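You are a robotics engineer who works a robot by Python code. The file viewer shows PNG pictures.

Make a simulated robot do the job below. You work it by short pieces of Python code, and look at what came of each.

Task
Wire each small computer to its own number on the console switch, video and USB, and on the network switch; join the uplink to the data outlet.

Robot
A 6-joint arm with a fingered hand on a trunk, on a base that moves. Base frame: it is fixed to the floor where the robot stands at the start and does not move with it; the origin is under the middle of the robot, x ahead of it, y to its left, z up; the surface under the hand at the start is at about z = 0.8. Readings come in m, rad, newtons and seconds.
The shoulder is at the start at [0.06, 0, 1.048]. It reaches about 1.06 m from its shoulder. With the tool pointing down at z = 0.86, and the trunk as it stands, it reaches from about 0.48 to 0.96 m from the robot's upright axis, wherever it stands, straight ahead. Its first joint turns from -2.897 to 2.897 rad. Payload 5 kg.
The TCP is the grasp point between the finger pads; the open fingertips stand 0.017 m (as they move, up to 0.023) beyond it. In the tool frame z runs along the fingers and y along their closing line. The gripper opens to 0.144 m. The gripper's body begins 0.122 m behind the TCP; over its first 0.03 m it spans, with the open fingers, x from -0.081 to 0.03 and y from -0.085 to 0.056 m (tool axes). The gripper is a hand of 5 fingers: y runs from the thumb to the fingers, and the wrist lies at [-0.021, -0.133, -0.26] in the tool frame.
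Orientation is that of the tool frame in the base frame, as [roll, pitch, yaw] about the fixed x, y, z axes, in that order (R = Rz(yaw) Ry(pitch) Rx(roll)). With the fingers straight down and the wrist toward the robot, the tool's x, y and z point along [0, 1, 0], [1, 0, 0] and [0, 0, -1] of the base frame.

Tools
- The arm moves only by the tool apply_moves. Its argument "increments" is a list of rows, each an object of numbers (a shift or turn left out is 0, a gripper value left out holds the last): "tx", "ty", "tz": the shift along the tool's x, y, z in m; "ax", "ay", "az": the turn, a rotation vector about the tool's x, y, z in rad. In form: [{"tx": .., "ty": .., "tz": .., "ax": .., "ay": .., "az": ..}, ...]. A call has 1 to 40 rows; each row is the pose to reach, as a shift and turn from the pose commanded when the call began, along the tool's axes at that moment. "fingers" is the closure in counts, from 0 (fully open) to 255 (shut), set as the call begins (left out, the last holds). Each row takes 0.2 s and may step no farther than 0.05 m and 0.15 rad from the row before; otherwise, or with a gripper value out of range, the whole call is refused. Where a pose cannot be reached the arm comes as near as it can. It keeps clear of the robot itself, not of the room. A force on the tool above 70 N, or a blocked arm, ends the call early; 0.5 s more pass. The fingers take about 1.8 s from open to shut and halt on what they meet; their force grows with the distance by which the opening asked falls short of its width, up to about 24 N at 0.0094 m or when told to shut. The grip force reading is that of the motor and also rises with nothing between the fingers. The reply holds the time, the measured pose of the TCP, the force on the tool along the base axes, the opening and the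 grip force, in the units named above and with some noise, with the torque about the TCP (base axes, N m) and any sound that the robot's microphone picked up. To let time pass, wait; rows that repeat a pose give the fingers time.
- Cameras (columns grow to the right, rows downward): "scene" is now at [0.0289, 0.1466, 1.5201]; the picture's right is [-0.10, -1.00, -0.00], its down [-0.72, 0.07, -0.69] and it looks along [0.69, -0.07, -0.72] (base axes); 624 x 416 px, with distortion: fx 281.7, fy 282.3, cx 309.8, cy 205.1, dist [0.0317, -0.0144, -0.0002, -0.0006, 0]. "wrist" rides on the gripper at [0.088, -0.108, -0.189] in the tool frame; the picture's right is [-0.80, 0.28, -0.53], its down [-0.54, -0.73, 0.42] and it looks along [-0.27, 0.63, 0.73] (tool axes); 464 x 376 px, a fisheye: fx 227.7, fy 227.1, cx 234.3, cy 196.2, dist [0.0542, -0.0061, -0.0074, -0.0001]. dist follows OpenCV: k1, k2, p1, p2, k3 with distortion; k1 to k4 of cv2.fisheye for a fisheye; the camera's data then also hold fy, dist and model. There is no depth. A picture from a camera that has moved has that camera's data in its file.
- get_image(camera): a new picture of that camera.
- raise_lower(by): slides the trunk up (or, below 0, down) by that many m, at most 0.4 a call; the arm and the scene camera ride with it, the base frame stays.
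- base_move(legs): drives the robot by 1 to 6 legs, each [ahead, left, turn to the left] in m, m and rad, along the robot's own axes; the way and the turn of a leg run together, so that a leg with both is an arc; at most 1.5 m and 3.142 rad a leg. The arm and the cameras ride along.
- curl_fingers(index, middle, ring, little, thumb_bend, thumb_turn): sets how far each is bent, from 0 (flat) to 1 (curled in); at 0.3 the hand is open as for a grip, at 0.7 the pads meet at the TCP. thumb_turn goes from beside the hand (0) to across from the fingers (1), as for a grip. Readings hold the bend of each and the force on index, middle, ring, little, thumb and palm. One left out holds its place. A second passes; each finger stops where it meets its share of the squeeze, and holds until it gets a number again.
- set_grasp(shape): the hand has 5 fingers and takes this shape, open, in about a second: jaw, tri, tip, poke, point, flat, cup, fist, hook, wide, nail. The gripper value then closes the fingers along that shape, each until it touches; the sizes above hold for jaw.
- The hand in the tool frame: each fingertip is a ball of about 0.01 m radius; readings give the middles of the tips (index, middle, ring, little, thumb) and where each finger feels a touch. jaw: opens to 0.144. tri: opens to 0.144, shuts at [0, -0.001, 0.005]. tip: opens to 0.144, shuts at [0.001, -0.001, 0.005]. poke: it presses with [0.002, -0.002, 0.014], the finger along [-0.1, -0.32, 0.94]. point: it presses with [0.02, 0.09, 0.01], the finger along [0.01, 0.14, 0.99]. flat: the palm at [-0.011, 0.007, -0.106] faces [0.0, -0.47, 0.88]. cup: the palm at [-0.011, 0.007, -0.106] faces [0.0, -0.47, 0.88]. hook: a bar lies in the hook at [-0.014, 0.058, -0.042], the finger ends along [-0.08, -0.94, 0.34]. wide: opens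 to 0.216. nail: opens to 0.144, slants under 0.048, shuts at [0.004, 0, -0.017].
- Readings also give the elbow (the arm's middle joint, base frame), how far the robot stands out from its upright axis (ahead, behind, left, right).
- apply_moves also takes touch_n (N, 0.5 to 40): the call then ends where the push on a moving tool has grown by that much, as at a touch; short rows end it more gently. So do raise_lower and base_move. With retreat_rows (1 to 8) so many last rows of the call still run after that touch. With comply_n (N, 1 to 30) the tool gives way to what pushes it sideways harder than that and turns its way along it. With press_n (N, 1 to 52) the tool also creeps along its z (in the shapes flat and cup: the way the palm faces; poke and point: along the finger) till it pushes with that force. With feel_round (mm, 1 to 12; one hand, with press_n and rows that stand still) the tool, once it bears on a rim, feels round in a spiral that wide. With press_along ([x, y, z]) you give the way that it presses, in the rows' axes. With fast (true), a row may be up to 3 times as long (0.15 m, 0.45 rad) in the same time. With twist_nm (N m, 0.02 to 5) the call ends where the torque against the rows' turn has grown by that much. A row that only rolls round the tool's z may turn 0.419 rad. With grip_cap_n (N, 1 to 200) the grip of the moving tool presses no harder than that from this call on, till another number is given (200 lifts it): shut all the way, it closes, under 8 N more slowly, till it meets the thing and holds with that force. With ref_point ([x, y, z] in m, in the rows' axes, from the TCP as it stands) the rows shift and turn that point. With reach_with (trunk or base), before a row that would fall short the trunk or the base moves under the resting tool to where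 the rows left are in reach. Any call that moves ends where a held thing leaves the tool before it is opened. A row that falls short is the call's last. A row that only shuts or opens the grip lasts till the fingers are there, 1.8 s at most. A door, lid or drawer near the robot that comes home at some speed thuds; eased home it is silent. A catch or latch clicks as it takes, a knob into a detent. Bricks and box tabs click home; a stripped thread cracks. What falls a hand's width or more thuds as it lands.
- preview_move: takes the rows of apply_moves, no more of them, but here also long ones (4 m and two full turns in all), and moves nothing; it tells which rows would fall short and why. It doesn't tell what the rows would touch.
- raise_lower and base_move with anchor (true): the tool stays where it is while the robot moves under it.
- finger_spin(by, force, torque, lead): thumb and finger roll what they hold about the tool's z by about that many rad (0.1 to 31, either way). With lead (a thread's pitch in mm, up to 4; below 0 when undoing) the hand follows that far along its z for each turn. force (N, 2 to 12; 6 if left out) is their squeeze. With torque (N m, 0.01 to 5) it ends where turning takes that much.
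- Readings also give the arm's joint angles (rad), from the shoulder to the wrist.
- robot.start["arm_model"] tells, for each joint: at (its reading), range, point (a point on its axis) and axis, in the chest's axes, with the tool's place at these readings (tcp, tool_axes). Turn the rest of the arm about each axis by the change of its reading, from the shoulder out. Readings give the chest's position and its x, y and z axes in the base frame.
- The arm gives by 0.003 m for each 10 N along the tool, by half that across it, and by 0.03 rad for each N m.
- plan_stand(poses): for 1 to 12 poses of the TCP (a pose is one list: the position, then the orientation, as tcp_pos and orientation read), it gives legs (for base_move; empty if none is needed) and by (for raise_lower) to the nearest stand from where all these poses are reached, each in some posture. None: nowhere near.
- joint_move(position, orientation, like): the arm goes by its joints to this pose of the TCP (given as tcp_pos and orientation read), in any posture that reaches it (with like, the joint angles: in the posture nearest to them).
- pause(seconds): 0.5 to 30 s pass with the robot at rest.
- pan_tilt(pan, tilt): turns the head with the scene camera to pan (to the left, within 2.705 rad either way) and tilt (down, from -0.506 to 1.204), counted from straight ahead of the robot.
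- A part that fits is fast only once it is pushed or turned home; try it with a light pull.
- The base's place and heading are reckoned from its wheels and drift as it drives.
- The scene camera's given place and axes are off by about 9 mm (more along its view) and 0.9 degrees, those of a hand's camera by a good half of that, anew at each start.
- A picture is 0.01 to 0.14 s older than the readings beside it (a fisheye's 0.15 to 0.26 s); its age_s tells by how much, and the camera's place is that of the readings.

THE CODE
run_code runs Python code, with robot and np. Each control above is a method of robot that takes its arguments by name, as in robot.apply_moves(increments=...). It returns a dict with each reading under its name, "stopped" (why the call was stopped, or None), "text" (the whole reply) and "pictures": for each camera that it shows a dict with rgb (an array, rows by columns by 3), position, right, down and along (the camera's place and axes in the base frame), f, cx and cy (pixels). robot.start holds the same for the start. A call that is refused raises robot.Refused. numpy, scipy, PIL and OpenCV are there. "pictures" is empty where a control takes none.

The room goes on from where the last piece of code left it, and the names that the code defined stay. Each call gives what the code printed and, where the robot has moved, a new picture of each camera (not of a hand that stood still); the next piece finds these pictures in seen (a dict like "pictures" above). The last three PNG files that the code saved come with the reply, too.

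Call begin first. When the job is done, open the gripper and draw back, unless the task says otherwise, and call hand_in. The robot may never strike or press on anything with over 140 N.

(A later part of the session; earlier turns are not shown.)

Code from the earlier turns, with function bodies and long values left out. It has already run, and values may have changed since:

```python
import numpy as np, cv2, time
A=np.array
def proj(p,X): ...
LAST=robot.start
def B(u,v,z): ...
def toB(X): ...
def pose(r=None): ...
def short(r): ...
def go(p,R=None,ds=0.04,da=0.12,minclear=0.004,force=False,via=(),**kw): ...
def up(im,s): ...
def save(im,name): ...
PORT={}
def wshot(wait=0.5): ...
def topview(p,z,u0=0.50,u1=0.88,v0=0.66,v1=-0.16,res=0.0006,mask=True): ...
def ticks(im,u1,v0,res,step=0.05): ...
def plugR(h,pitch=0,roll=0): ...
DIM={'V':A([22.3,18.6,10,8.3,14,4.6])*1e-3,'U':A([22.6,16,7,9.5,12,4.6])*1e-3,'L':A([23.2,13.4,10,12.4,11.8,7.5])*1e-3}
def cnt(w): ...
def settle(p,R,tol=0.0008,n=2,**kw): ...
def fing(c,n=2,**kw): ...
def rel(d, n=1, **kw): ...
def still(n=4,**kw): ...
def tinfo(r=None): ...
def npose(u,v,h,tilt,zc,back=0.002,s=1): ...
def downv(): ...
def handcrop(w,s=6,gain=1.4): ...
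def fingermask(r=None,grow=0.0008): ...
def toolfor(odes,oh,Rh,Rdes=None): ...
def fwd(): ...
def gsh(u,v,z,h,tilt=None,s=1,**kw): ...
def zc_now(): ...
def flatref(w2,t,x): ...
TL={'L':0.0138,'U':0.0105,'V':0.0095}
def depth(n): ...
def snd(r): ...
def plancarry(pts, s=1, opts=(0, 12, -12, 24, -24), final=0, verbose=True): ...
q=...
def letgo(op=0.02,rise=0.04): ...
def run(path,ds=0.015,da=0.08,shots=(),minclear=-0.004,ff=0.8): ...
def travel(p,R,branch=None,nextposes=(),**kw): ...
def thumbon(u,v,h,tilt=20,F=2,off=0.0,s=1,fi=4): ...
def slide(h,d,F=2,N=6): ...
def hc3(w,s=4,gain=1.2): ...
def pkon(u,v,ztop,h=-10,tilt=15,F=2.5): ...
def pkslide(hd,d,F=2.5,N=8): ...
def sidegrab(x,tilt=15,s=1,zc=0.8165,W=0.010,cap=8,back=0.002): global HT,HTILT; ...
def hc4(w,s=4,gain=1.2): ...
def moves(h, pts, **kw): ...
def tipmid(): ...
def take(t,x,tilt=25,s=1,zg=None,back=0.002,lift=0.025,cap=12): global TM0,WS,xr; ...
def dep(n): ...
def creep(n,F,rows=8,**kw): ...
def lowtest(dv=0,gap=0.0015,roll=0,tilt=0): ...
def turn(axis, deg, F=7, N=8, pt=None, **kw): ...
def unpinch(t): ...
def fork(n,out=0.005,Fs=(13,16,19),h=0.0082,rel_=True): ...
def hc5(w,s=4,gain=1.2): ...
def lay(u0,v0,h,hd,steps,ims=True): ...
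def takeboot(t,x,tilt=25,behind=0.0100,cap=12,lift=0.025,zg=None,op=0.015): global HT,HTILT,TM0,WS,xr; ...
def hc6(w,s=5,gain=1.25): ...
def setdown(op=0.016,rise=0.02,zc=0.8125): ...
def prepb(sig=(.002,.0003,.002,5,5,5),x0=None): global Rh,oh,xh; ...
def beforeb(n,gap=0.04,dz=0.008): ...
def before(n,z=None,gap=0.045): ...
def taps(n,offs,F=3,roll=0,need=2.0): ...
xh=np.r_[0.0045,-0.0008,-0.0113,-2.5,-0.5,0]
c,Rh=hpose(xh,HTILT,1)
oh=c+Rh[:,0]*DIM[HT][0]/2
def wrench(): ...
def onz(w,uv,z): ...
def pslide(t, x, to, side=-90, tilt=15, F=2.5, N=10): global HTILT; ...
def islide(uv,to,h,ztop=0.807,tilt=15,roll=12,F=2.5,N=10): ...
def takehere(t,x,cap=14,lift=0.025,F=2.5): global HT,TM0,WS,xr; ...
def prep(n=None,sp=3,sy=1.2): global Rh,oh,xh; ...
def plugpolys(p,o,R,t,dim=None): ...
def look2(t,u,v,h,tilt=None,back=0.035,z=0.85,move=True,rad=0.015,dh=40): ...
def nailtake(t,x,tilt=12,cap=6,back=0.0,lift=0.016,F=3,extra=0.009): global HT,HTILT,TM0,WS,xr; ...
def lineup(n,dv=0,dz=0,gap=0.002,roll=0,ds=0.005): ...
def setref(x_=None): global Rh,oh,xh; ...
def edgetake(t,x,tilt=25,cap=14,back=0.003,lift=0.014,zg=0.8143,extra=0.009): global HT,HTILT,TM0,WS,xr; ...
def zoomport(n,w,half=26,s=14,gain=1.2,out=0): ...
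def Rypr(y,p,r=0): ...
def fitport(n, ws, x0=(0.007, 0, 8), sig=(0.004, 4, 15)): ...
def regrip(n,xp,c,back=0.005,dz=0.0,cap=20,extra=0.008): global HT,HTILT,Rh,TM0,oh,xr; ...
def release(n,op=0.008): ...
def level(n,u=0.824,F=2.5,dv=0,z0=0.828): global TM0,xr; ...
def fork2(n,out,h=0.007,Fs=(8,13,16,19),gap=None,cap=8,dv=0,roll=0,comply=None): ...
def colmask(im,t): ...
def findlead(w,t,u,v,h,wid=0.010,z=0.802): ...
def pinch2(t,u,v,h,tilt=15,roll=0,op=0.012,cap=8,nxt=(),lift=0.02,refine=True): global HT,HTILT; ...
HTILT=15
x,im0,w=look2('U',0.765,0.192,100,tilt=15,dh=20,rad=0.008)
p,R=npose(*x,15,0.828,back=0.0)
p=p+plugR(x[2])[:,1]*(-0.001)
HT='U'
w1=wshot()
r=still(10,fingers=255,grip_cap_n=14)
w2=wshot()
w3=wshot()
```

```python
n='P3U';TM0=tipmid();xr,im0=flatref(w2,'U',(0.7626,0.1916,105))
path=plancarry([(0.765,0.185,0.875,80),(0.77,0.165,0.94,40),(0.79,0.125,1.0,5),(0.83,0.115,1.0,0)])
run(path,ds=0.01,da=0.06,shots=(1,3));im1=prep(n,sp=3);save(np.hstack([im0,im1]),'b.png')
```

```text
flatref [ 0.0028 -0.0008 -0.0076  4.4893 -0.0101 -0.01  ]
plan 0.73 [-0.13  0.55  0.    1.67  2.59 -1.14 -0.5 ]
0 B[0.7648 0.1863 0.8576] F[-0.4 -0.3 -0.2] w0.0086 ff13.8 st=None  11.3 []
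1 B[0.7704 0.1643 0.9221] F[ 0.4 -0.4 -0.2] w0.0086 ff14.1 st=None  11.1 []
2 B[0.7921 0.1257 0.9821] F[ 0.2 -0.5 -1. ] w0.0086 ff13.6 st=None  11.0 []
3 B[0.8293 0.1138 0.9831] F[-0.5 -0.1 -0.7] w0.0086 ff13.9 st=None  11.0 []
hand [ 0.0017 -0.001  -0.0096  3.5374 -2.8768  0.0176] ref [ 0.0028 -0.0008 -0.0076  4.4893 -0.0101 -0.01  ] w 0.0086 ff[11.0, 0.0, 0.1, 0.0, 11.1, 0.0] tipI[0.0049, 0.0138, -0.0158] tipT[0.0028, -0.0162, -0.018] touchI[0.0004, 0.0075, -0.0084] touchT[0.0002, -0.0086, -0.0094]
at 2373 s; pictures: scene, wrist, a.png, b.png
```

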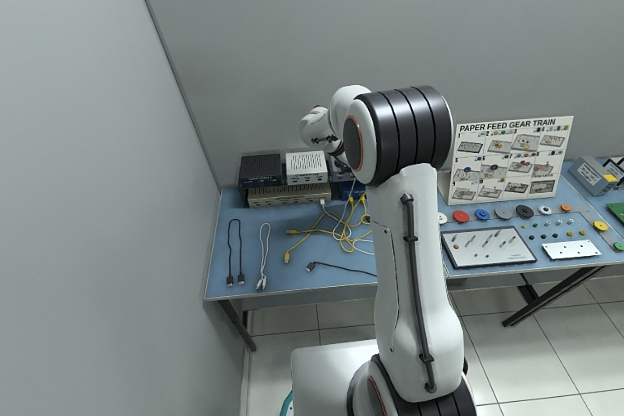

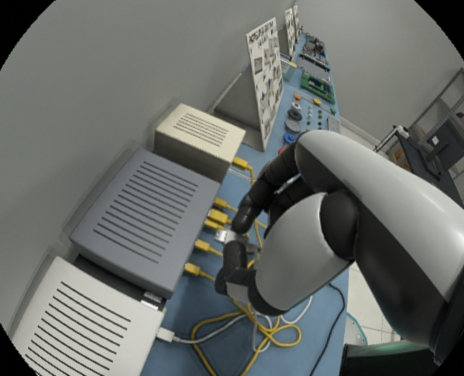

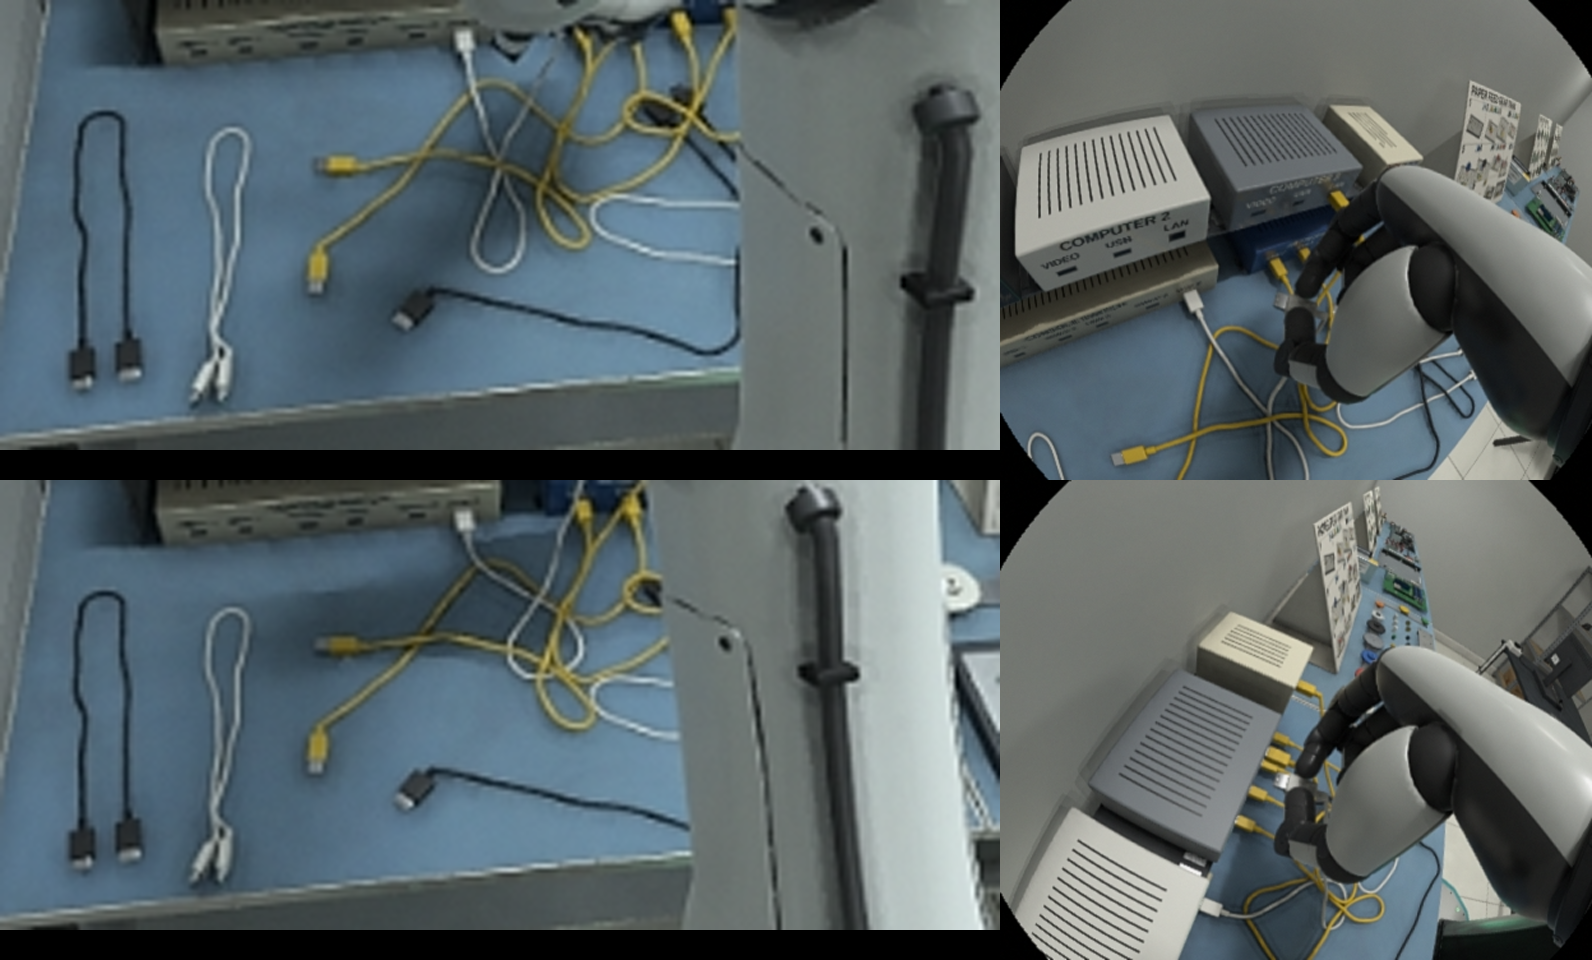

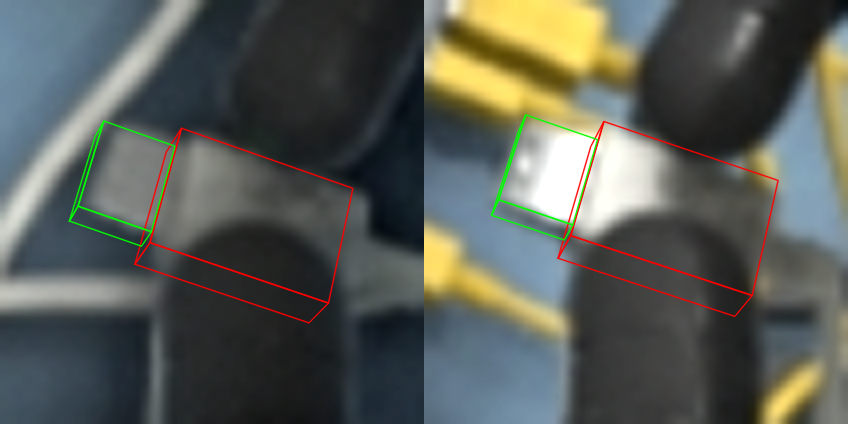

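```python
def leveltop(n,u=0.878,F=2.5,dv=0):
    global xr,TM0
    b=toB(PORT[n]);go(*npose(u,b[1]+dv,-xr[3],HTILT,0.997,back=0.0),ds=0.008,minclear=-0.004);w0=wshot()
    rel([0,0,-0.025],n=12,touch_n=1.5);still(8,press_n=F,press_along=downv());z=zc_now();print('zc %.4f'%z,tinfo(),LAST['width'],LAST['mean force'])
    xr[4]=0;im=prep(n,sp=0.2,sy=5);w=wshot();p,R=pose();print('plug centre',toB(p+R@(oh-Rh[:,0]*DIM[HT][0]/2)));xr=xh.copy();TM0=tipmid();TM0[1]=xr[1]
    rel([0,0,0.008],n=3);im2=prep(n,sp=2,sy=1)
    return np.hstack([handcrop(w0,4),handcrop(w,4),cv2.resize(im,(360,360)),cv2.resize(im2,(360,360))])
save(leveltop(n),'a.png')
```

```text
zc 0.9783 ff[12.5, 0.0, 0.0, 0.0, 12.3, 0.0] tipI[0.0049, 0.0138, -0.0158] tipT[0.0028, -0.0162, -0.018] touchI[0.0002, 0.0084, -0.0079] touchT[0.0003, -0.0092, -0.0092] 0.0084 [-0.42, -0.73, 2.07]
hand [ 0.0021 -0.001  -0.0085  3.891   0.0276  0.0414] ref [ 0.0028 -0.0008 -0.0076  4.4893  0.     -0.01  ] w 0.0084 ff[12.6, 0.0, 0.1, 0.0, 12.2, 0.0] tipI[0.0049, 0.0138, -0.0158] tipT[0.0028, -0.0162, -0.018] touchI[-0.0002, 0.0072, -0.0085] touchT[-0.0003, -0.009, -0.01]
plug centre [0.8812 0.1084 0.9698]
hand [ 0.0015 -0.0012 -0.0093  4.5325 -1.6818 -0.0352] ref [ 0.0021 -0.001  -0.0085  3.891   0.0276  0.0414] w 0.0082 ff[11.3, 0.0, 0.0, 0.0, 11.6, 0.1] tipI[0.0049, 0.0138, -0.0158] tipT[0.0028, -0.0162, -0.018] touchI[0.0004, 0.0068, -0.0087] touchT[0.0008, -0.0092, -0.0094]
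at 2383 s; pictures: scene, wrist, a.png
```

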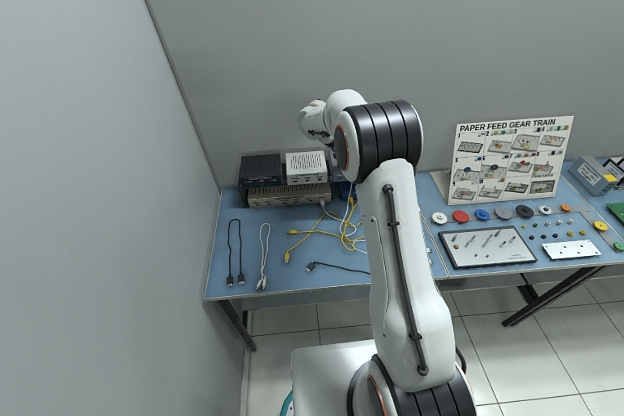

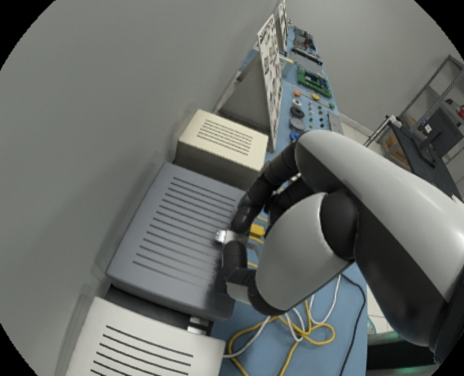

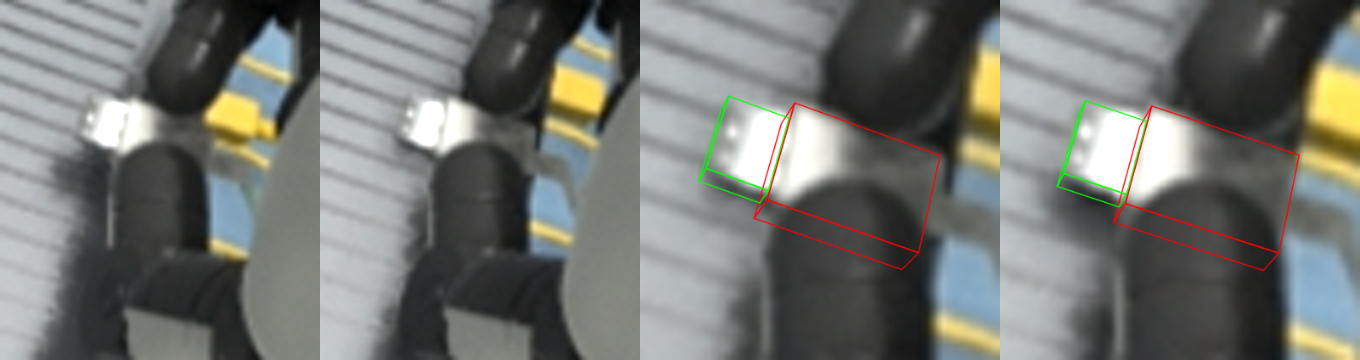

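```python
setref([0.002,-0.001,-0.0081,4.1,0,0]);rel([-0.065,0,0.002],n=8)
p,R=toolfor(PORT[n]+B(-TL[HT]-0.014,0,0.001),oh,Rh);go(p,R,ds=0.008,minclear=-0.004);w0=wshot()
lineup(n,0,0);w1=wshot();print(depth(n),LAST['width'],tinfo());d,w,r=creep(n,3,rows=10)
save(np.hstack([zoomport(n,w_,s=8,out=o_) for w_,o_ in ((w0,0.0245),(w1,0.0125),(w,0.009))]),'a.png')
```

```text
align corr mm [ 2.5 -0.5  0.3]
[-2.3486 -1.3182  0.2323] 0.0083 ff[12.8, 0.1, 0.0, 0.1, 12.0, 0.1] tipI[0.0049, 0.0138, -0.0158] tipT[0.0039, -0.0167, -0.0188] touchI[0.0002, 0.0075, -0.0079] touchT[0.0004, -0.0092, -0.0082]
creep 3 N depth [ 2.8 -0.6  0.2] F [-2.8  0.   2. ] ff[13.7, 0.0, 0.0, 0.1, 13.1, 0.0] tipI[0.0049, 0.0138, -0.0158] tipT[0.0028, -0.0167, -0.0182] touchI[-0.0002, 0.0067, -0.008] touchT[0.0003, -0.009, -0.0088] []
at 2395 s; pictures: scene, wrist, a.png
```

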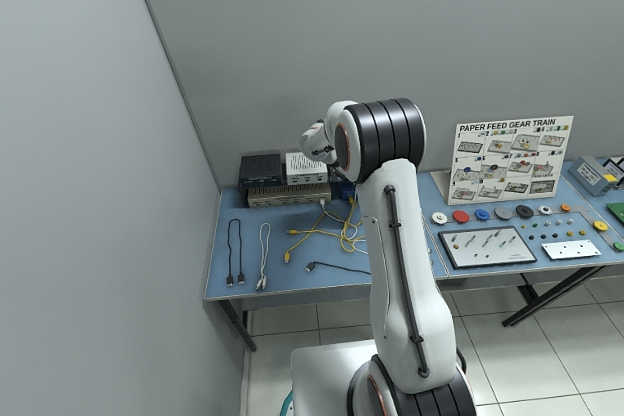

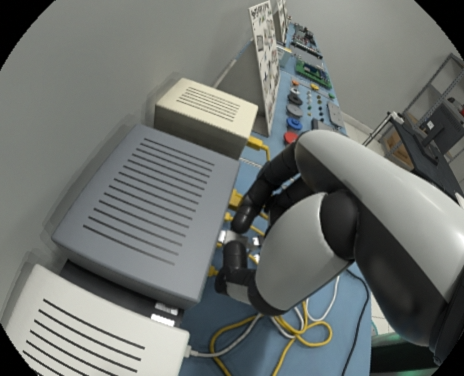

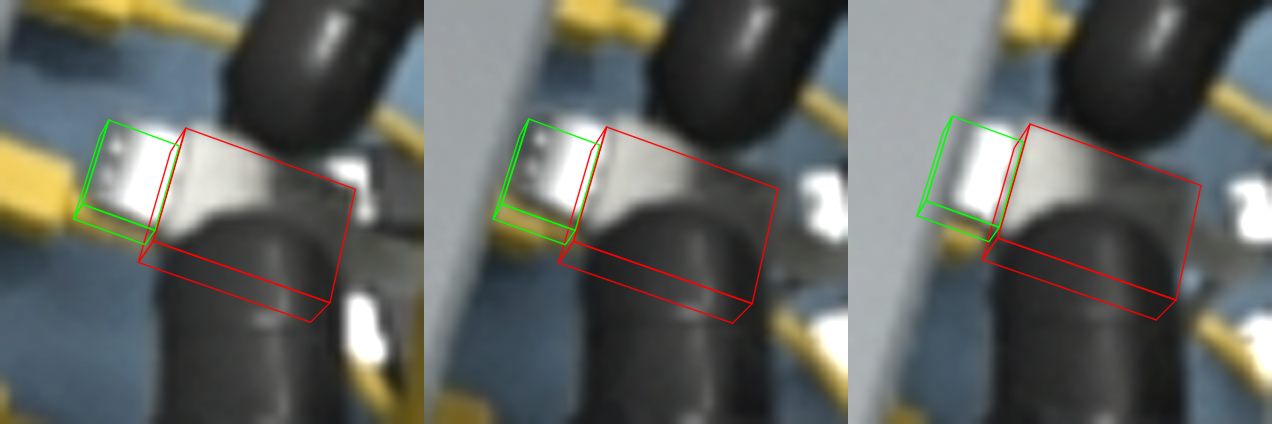

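```python
wrench();rel([0,0,0.0005]);d,w1,r=turn(0,-2,4.5);wrench();d,w2,r=turn(0,4,5.5);wrench()
save(np.hstack([zoomport(n,w_,s=8,out=0.007) for w_ in (w1,w2)]),'a.png')
```

```text
F [-2.82  0.03  2.14] torque about tip Nmm [-55.  24.   3.] rt [0.0217 0.0012 0.0084]
turn 0 -2 depth [4.2 0.9 0.9] F [-3.1  1.3  0.1] ff[11.8, 0.0, 0.0, 0.0, 13.8, 0.1] tipI[0.0049, 0.0138, -0.0158] tipT[0.0028, -0.0167, -0.0182] touchI[-0.0006, 0.0071, -0.0077] touchT[-0.0011, -0.0089, -0.0088] []
F [-3.12  1.21  0.63] torque about tip Nmm [-15.  26. -17.] rt [0.0217 0.0013 0.0084]
turn 0 4 depth [ 4.  -0.2  1.5] F [-5.9  1.3  3.1] ff[14.8, 0.1, 0.1, 0.1, 13.5, 0.0] tipI[0.0049, 0.0138, -0.0158] tipT[0.0028, -0.0167, -0.0182] touchI[-0.0007, 0.0067, -0.008] touchT[-0.001, -0.0095, -0.0077] []
F [-5.77  1.4   3.02] torque about tip Nmm [-94.  75. -45.] rt [0.0217 0.0008 0.0084]
at 2407 s; pictures: scene, wrist, a.png
```

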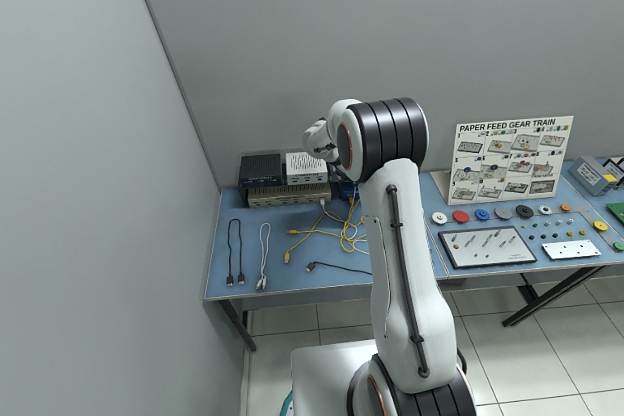

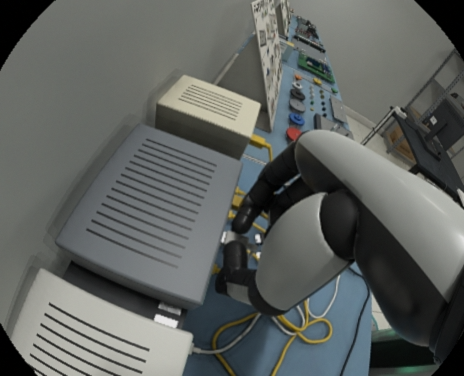

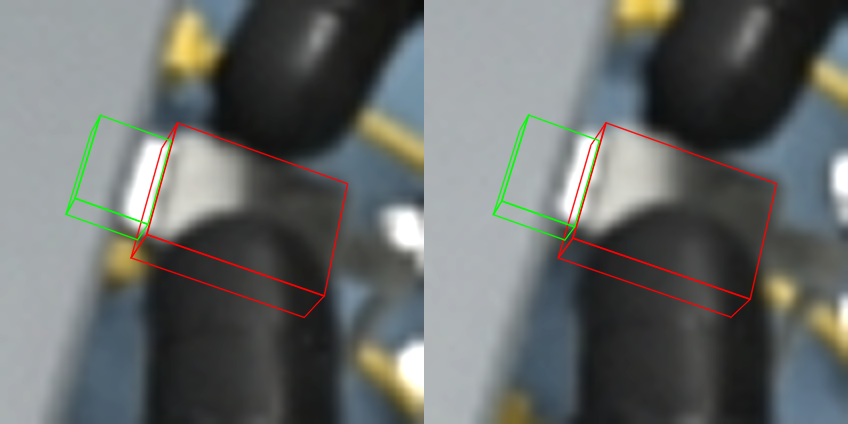

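```python
d,w1,r=turn(0,-4.5,6,grip_cap_n=200);wrench();d,w2,r=turn(2,-1.5,9);wrench()
save(np.hstack([zoomport(n,w_,s=8,out=0.006) for w_ in (w1,w2)]),'a.png')
```

```text
turn 0 -4.5 depth [ 5.7 -0.5  1.4] F [-5.8  1.5  1.6] ff[20.6, 0.0, 0.0, 0.0, 22.7, 0.1] tipI[0.0049, 0.0138, -0.0158] tipT[0.0016, -0.0164, -0.018] touchI[-0.0012, 0.0089, -0.007] touchT[-0.0024, -0.0083, -0.0081] []
F [-5.31  1.41  1.7 ] torque about tip Nmm [ 20.   5. -45.] rt [0.0217 0.0014 0.0084]
turn 2 -1.5 depth [ 6.4 -0.2 -0.2] F [-8.7  0.4  1.3] ff[21.8, 0.1, 0.1, 0.0, 23.4, 0.1] tipI[0.0044, 0.0143, -0.0151] tipT[0.0016, -0.0164, -0.018] touchI[-0.0008, 0.0077, -0.0077] touchT[-0.0015, -0.0085, -0.0079] []
F [-8.45  0.59  1.36] torque about tip Nmm [30. 16. 13.] rt [0.0218 0.0009 0.0082]
at 2416 s; pictures: scene, wrist, a.png
```

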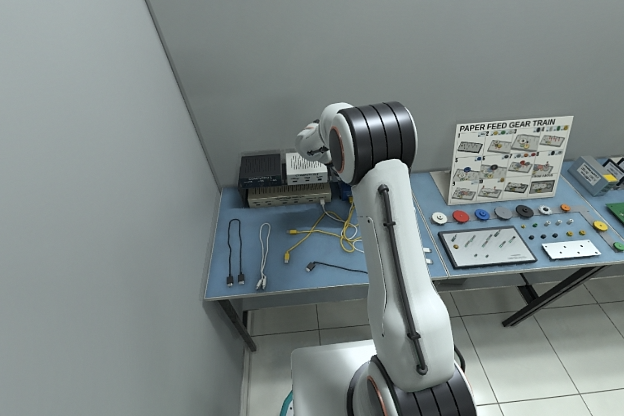

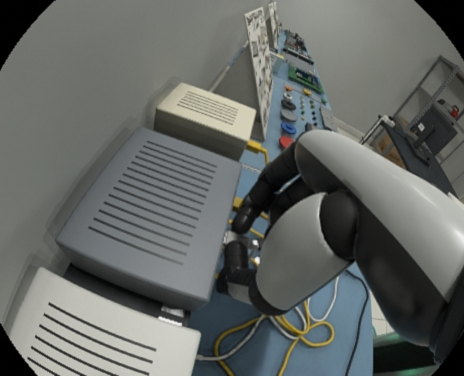

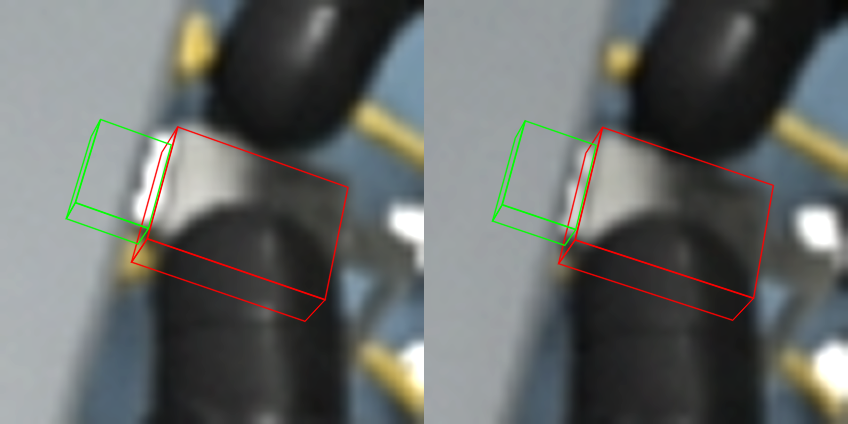

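```python
def pushhome(n,Fs=(12,14,16,18),rows=6,lim=None):
    lim=lim or TL[HT]*1000+3.5;ims=[]
    for F in Fs:
        d,w,r=creep(n,F,rows=rows,grip_cap_n=200);ims.append(zoomport(n,w,s=7,out=0.001))
        if snd(r): return True,np.hstack(ims)
        if d[0]>lim: print('too far');break
    return False,np.hstack(ims)
rel([0,0,0.0004]);got,im=pushhome(n);print(got);save(im,'a.png')
```

```text
creep 12 N depth [7.  0.6 0.5] F [-11.8   1.7   1.1] ff[19.9, 0.0, 0.1, 0.0, 22.8, 0.0] tipI[0.0044, 0.0143, -0.0151] tipT[0.0039, -0.0154, -0.0169] touchI[-0.0009, 0.0079, -0.0067] touchT[-0.0014, -0.0082, -0.0072] []
creep 14 N depth [ 9.7 -0.3 -0.4] F [-12.4   1.5   2.5] ff[38.0, 0.1, 0.0, 0.0, 22.4, 0.0] tipI[0.0088, 0.0131, -0.0147] tipT[0.0039, -0.0154, -0.0169] touchI[0.0095, 0.0104, -0.0078] touchT[0.003, -0.0093, -0.0069] []
creep 16 N depth [ 3.8 -6.4 -5.4] F [-19.   -1.9   0.7] ff[56.5, 0.0, 0.1, 0.1, 21.7, 0.1] tipI[0.0141, 0.0113, -0.0163] tipT[0.0019, -0.0166, -0.0169] touchI[0.0292, 0.0311, -0.0196] touchT[0.005, -0.0101, -0.0059] []
creep 18 N depth [13.7 -2.8 -1.5] F [-17.9  -1.7   0.2] ff[35.7, 0.0, 0.0, 0.1, 0.0, 0.1] tipI[0.0089, 0.0072, -0.018] tipT[0.0019, -0.0077, -0.0214] touchI[0.0098, 0.0026, -0.0127] touchTNone []
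False
at 2425 s; pictures: scene, wrist, a.png
```

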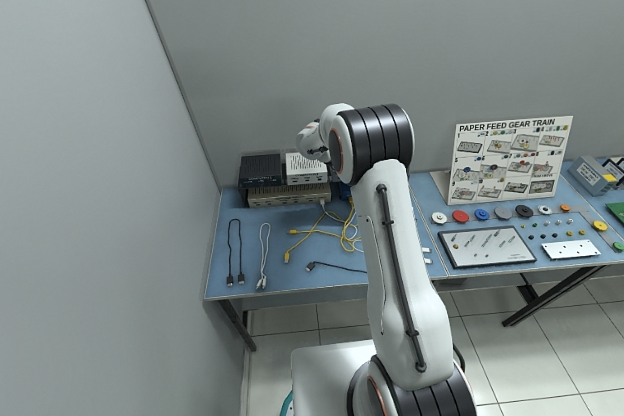

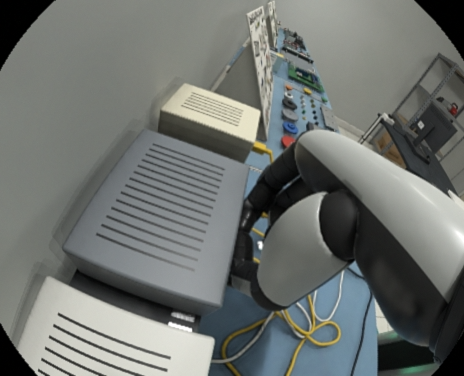

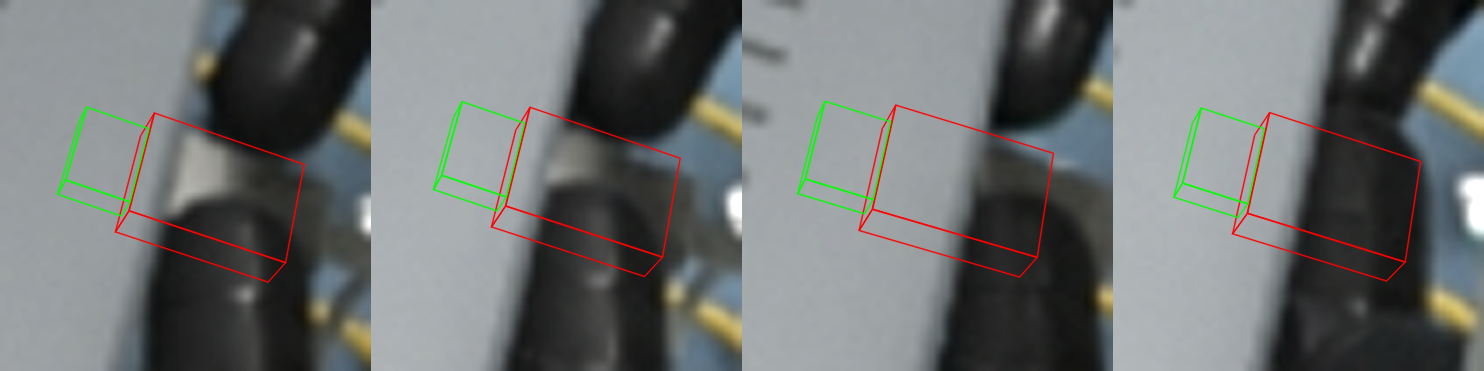

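```python
still(4,press_n=1,press_along=fwd());print(short(LAST),tinfo());rel([-0.004,0,0.012],n=4);print(short(LAST),tinfo());rel([-0.01,0,0.015],n=2)
HTILT=25;go(*npose(0.80,0.10,0,25,0.965,back=0),fingers=cnt(0.036),grip_cap_n=200);w=wshot();save(zoomport(n,w,s=8,half=40,out=0.005),'a.png')
```

```text
B[0.855  0.1054 0.9238] F[-2.9 -0.6 -1.7] w0.0001 ff23.5 st=None  ff[0.0, 0.1, 0.0, 0.0, 0.0, 0.0] tipI[0.0055, 0.0068, -0.0173] tipT[0.002, -0.007, -0.0199] touchINone touchTNone
B[0.8537 0.1055 0.9302] F[-0.5 -0.4  1.9] w0.0001 ff21.6 st=stopped in row 4: the held thing left the tool; the commanded pose is now the measured one  ff[0.0, 0.0, 0.0, 0.1, 0.1, 0.1] tipI[0.0051, 0.0059, -0.017] tipT[0.0013, -0.0083, -0.0208] touchINone touchTNone
at 2429 s; pictures: scene, wrist, a.png
```

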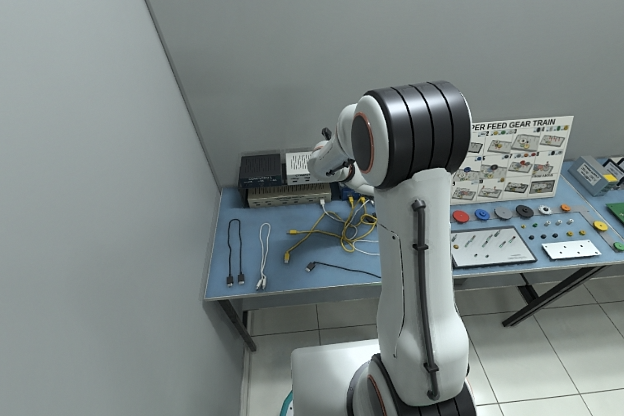

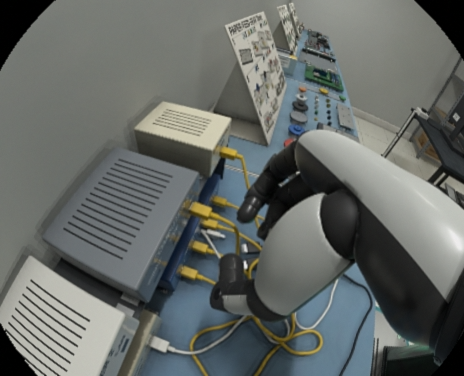

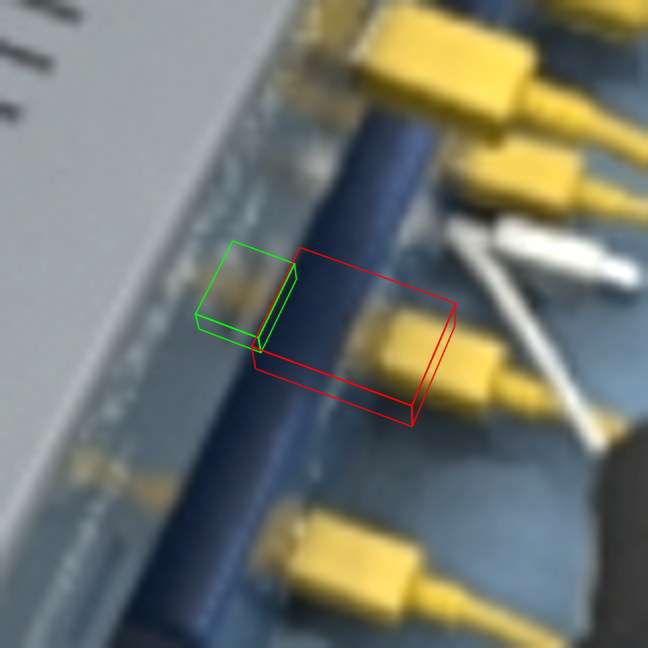

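```python
go(*npose(0.72,0.10,0,25,0.97,back=0));travel(*npose(0.66,0.03,45,20,0.90),branch=-1);w=wshot()
save(ticks(topview(w,0.805,0.56,0.88,0.30,-0.06,0.0003),0.88,0.30,0.0003),'a.png')
```

```text
at 2433 s; pictures: scene, wrist, a.png
```

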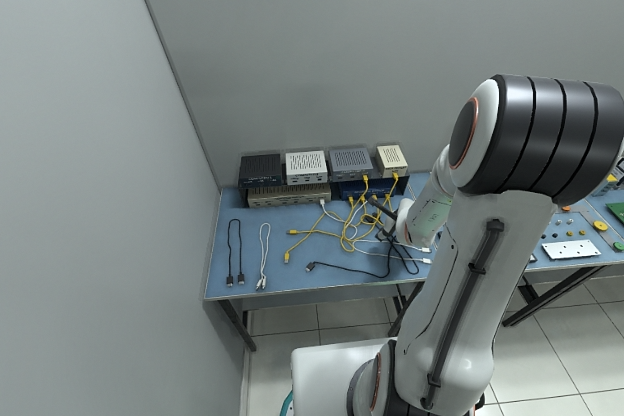

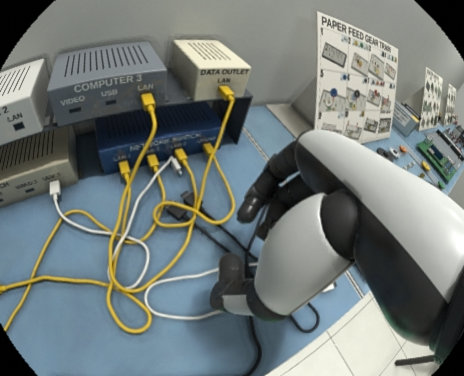

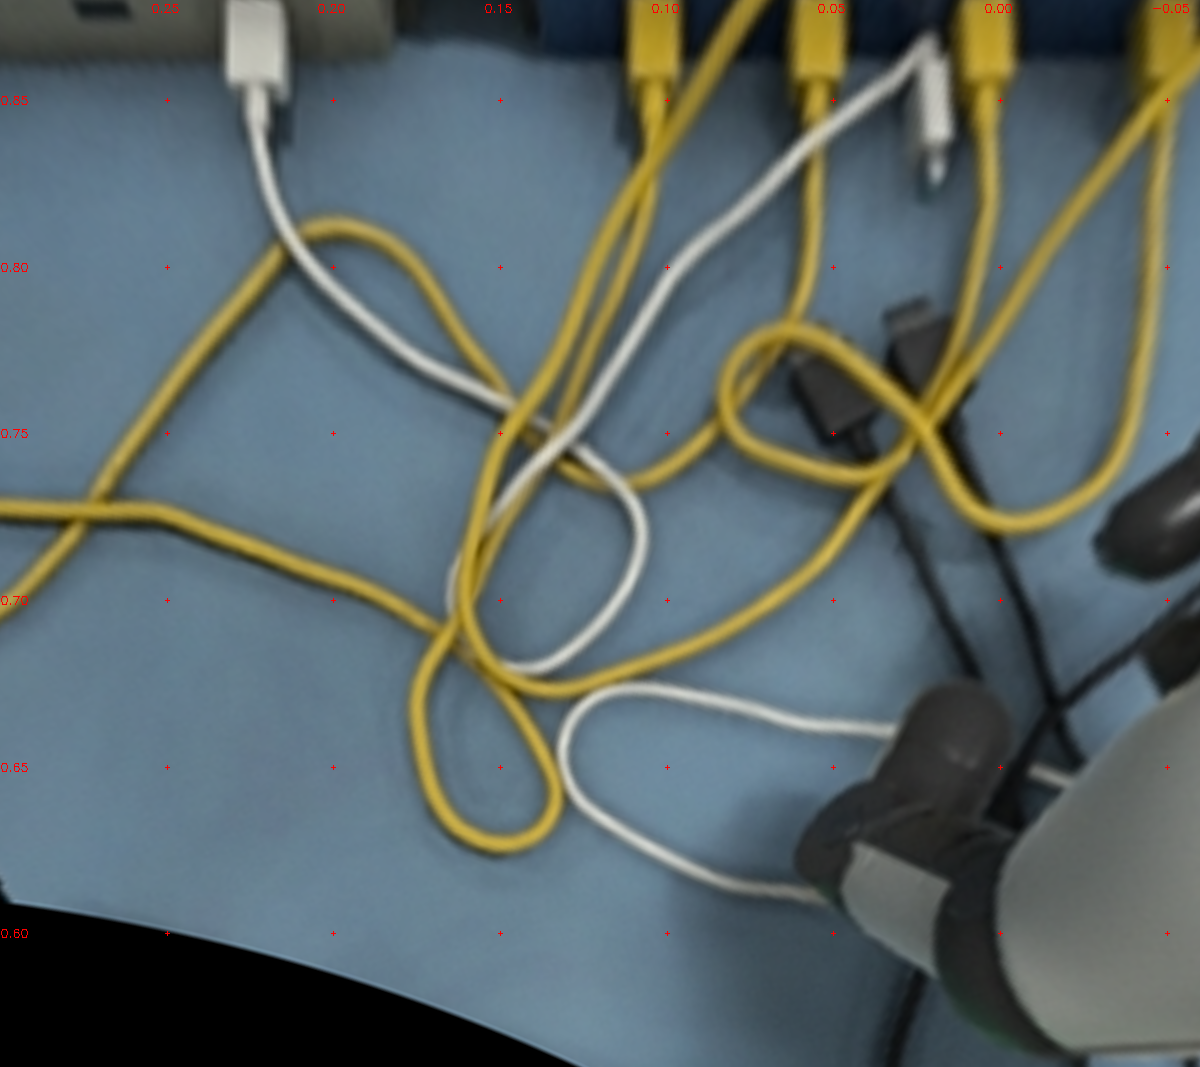

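```python
HTILT=20
travel(*npose(0.735,0.215,10,20,0.87,back=0),branch=-1,fingers=255,grip_cap_n=4,nextposes=[npose(0.735,0.0,10,20,0.835,back=0)])
gsh(0.738,0.20,0.832,10);
for v_,z_ in [(0.14,0.832),(0.08,0.836),(0.02,0.845),(-0.02,0.85)]:
    r=gsh(0.738,v_,z_,10,ds=0.012);print(short(r))
gsh(0.72,0.02,0.89,15);gsh(0.68,0.14,0.92,35,tilt=20);w=wshot()
save(ticks(topview(w,0.805,0.56,0.88,0.30,-0.06,0.0003),0.88,0.30,0.0003),'a.png')
```

```text
B[0.7409 0.1429 0.814 ] F[ 0.4 -0.7  0.3] w0.0002 ff3.6 st=None 
B[0.738  0.0794 0.8177] F[ 0.   0.3 -0.1] w0.0002 ff4.3 st=None 
B[0.7425 0.0194 0.8301] F[1.  0.9 0.7] w0.0002 ff4.4 st=None 
B[ 0.7373 -0.0213  0.8321] F[-0.4 -0.   0.5] w0.0002 ff4.4 st=None
at 2446 s; pictures: scene, wrist, a.png
```

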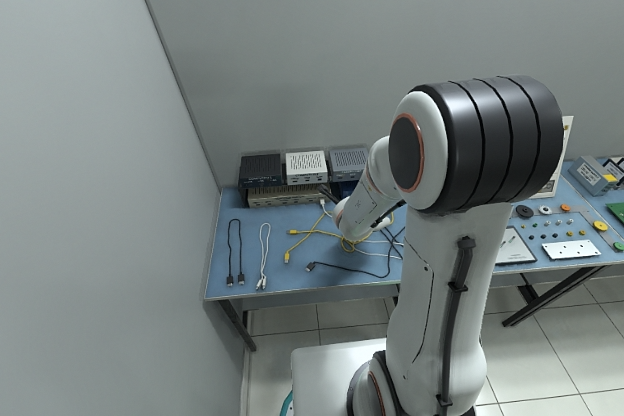

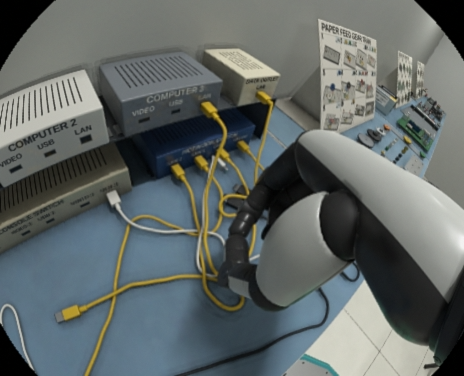

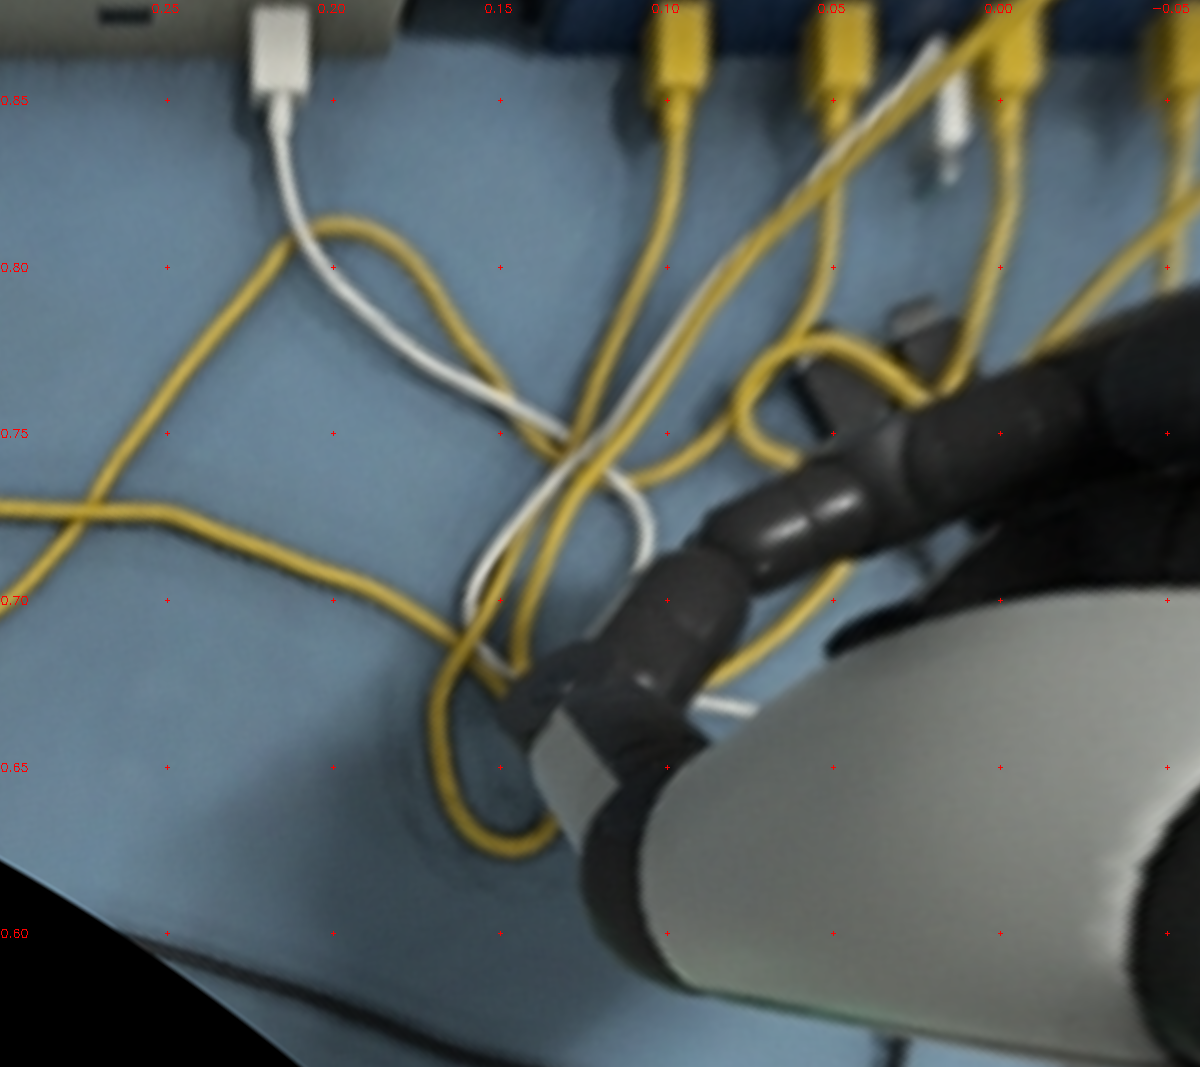

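```python
wA=w;fing(cnt(0.036),n=3,grip_cap_n=200)
go(*npose(0.66,0.03,45,20,0.90));wB=wshot();go(*npose(0.64,-0.04,60,20,0.92));wC=wshot()
def scan3(ws,t,us,vr,zr,step=0.001):
    ms=[]
    for w_ in ws:
        im=w_['rgb'].astype(np.float32);s=im.sum(-1)+1;blue=(im[...,2]-im[...,0])/s
        m=np.clip(-blue/0.12,0,1) if t=='L' else np.clip((0.05-np.abs(blue))/0.03,0,1)*np.clip((im[...,0]-120)/50,0,1)
        ms.append((m,fingermask()>0))
    V,Z=np.meshgrid(np.arange(*vr,step),np.arange(*zr,step));out=[]
    for u in us:
        P=A([B(u,v,z) for v,z in zip(V.ravel(),Z.ravel())]);S=np.ones(len(P))
        for w_,(m,fm) in zip(ws,ms):
            q=proj(w_,P).astype(np.float32);a=cv2.remap(m,q[None,:,0],q[None,:,1],cv2.INTER_LINEAR)[0];S*=a+0.08
        S=cv2.GaussianBlur(S.reshape(V.shape),(0,0),1.0);res=[]
        for k in range(3):
            i=np.unravel_index(S.argmax(),S.shape);res.append((round(V[i],3),round(Z[i],3),round(S[i],2)));S[np.hypot(V-V[i],(Z-Z[i])/2)<0.008]=0
        print(round(u,3),res)
scan3([wA,wB,wC],'U',np.arange(0.70,0.851,0.015),(0.0,0.18),(0.80,0.86))
scan3([wA,wB,wC],'L',np.arange(0.70,0.83,0.02),(0.04,0.17),(0.815,0.94))
save(up(wC['rgb'][100:330,40:260],4),'a.png')
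```

```text
0.7 [(np.float64(0.16), np.float64(0.812), np.float64(0.4)), (np.float64(0.112), np.float64(0.806), np.float64(0.08)), (np.float64(0.107), np.float64(0.819), np.float64(0.02))]
0.715 [(np.float64(0.107), np.float64(0.806), np.float64(0.77)), (np.float64(0.153), np.float64(0.813), np.float64(0.14)), (np.float64(0.125), np.float64(0.847), np.float64(0.02))]
0.73 [(np.float64(0.11), np.float64(0.805), np.float64(0.58)), (np.float64(0.139), np.float64(0.854), np.float64(0.08)), (np.float64(0.115), np.float64(0.818), np.float64(0.05))]
0.745 [(np.float64(0.151), np.float64(0.835), np.float64(0.57)), (np.float64(0.143), np.float64(0.827), np.float64(0.38)), (np.float64(0.158), np.float64(0.843), np.float64(0.24))]
0.76 [(np.float64(0.161), np.float64(0.816), np.float64(1.02)), (np.float64(0.168), np.float64(0.824), np.float64(0.74)), (np.float64(0.154), np.float64(0.808), np.float64(0.66))]
0.775 [(np.float64(0.179), np.float64(0.807), np.float64(0.91)), (np.float64(0.105), np.float64(0.82), np.float64(0.12)), (np.float64(0.171), np.float64(0.8), np.float64(0.1))]
0.79 [(np.float64(0.094), np.float64(0.823), np.float64(0.17)), (np.float64(0.086), np.float64(0.831), np.float64(0.05)), (np.float64(0.079), np.float64(0.839), np.float64(0.02))]
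0.805 [(np.float64(0.074), np.float64(0.826), np.float64(0.07)), (np.float64(0.052), np.float64(0.856), np.float64(0.06)), (np.float64(0.036), np.float64(0.856), np.float64(0.05))]
0.82 [(np.float64(0.064), np.float64(0.822), np.float64(0.15)), (np.float64(0.025), np.float64(0.83), np.float64(0.08)), (np.float64(0.039), np.float64(0.839), np.float64(0.06))]
0.835 [(np.float64(0.022), np.float64(0.816), np.float64(1.21)), (np.float64(0.049), np.float64(0.818), np.float64(0.12)), (np.float64(0.029), np.float64(0.829), np.float64(0.08))]
0.85 [(np.float64(0.02), np.float64(0.808), np.float64(0.15)), (np.float64(0.034), np.float64(0.812), np.float64(0.11)), (np.float64(0.013), np.float64(0.8), np.float64(0.04))]
0.7 [(np.float64(0.146), np.float64(0.824), np.float64(1.25)), (np.float64(0.153), np.float64(0.815), np.float64(1.21)), (np.float64(0.14), np.float64(0.929), np.float64(0.88))]
0.72 [(np.float64(0.139), np.float64(0.827), np.float64(1.26)), (np.float64(0.123), np.float64(0.871), np.float64(1.23)), (np.float64(0.127), np.float64(0.85), np.float64(1.13))]
0.74 [(np.float64(0.061), np.float64(0.86), np.float64(1.26)), (np.float64(0.136), np.float64(0.82), np.float64(1.26)), (np.float64(0.075), np.float64(0.815), np.float64(1.26))]
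0.76 [(np.float64(0.054), np.float64(0.828), np.float64(1.26)), (np.float64(0.062), np.float64(0.834), np.float64(1.26)), (np.float64(0.046), np.float64(0.82), np.float64(1.26))]
0.78 [(np.float64(0.08), np.float64(0.907), np.float64(1.26)), (np.float64(0.096), np.float64(0.875), np.float64(1.26)), (np.float64(0.116), np.float64(0.815), np.float64(1.22))]
0.8 [(np.float64(0.088), np.float64(0.869), np.float64(1.26)), (np.float64(0.068), np.float64(0.919), np.float64(1.26)), (np.float64(0.108), np.float64(0.815), np.float64(1.23))]
0.82 [(np.float64(0.062), np.float64(0.93), np.float64(1.26)), (np.float64(0.057), np.float64(0.851), np.float64(1.24)), (np.float64(0.104), np.float64(0.819), np.float64(1.24))]
at 2451 s; pictures: scene, wrist, a.png
```

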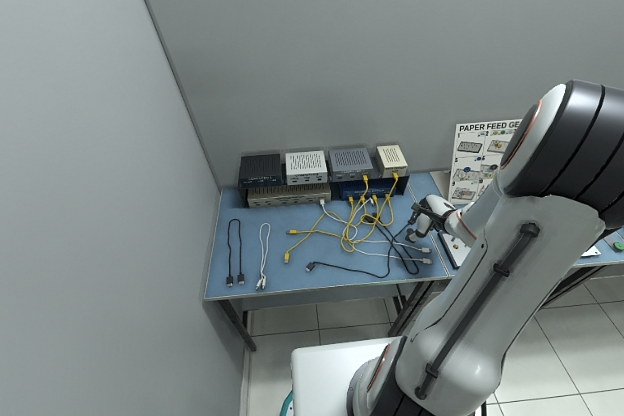

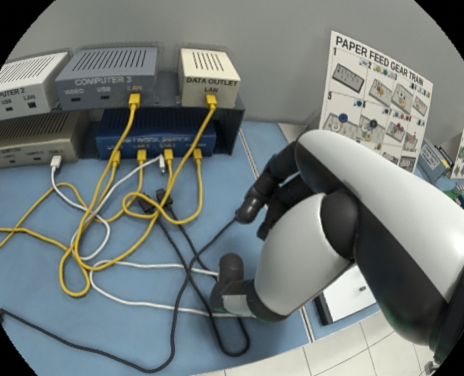

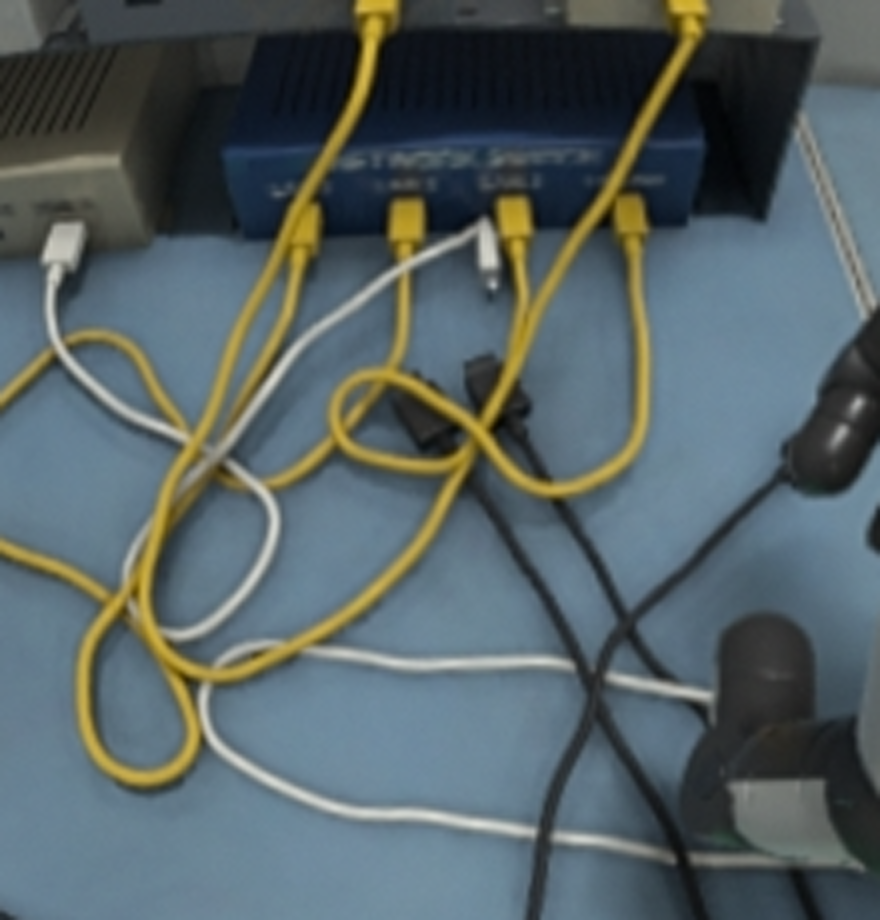

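```python
HTILT=25;HT='U'
go(*npose(0.62,0.10,45,20,0.95))
travel(*npose(0.765,0.21,-25,25,0.88,back=0),branch=-1,fingers=cnt(0.018),grip_cap_n=200,nextposes=[npose(0.785,0.098,-30,25,0.828,back=0)])
gsh(0.768,0.19,0.85,-25);r=gsh(0.783,0.0995,0.85,-30,ds=0.012);print(short(r));w=wshot()
im=w['rgb'].copy();q=proj(w,A([B(0.775,0.105,0.820),B(0.79,0.094,0.823),B(0.805,0.078,0.824),B(0.82,0.062,0.823)]));im=up(im[170:290,170:300],6)
for a in q: cv2.circle(im,(int((a[0]-170+0.5)*6),int((a[1]-170+0.5)*6)),4,(255,0,0),-1)
save(im,'a.png')
```

```text
Traceback (most recent call last):
  File "code296", line 2, in <module>
    go(*npose(0.62,0.10,45,20,0.95))
    ~~^^^^^^^^^^^^^^^^^^^^^^^^^^^^^^
  File "code7", line 56, in go
    if not force and (not ok or w[0]<minclear or mj>0.8): raise RuntimeError('path %s %s %.2f'%(ok,w,mj))
                                                          ^^^^^^^^^^^^^^^^^^^^^^^^^^^^^^^^^^^^^^^^^^^^^^^
RuntimeError: path False ('ikfail', 2, 4, [0.35, 0.1, 0.0, 2.57, -0.02, -0.32, 0.69]) 0.32
at 2451 s; pictures: none, as the robot has not moved
```

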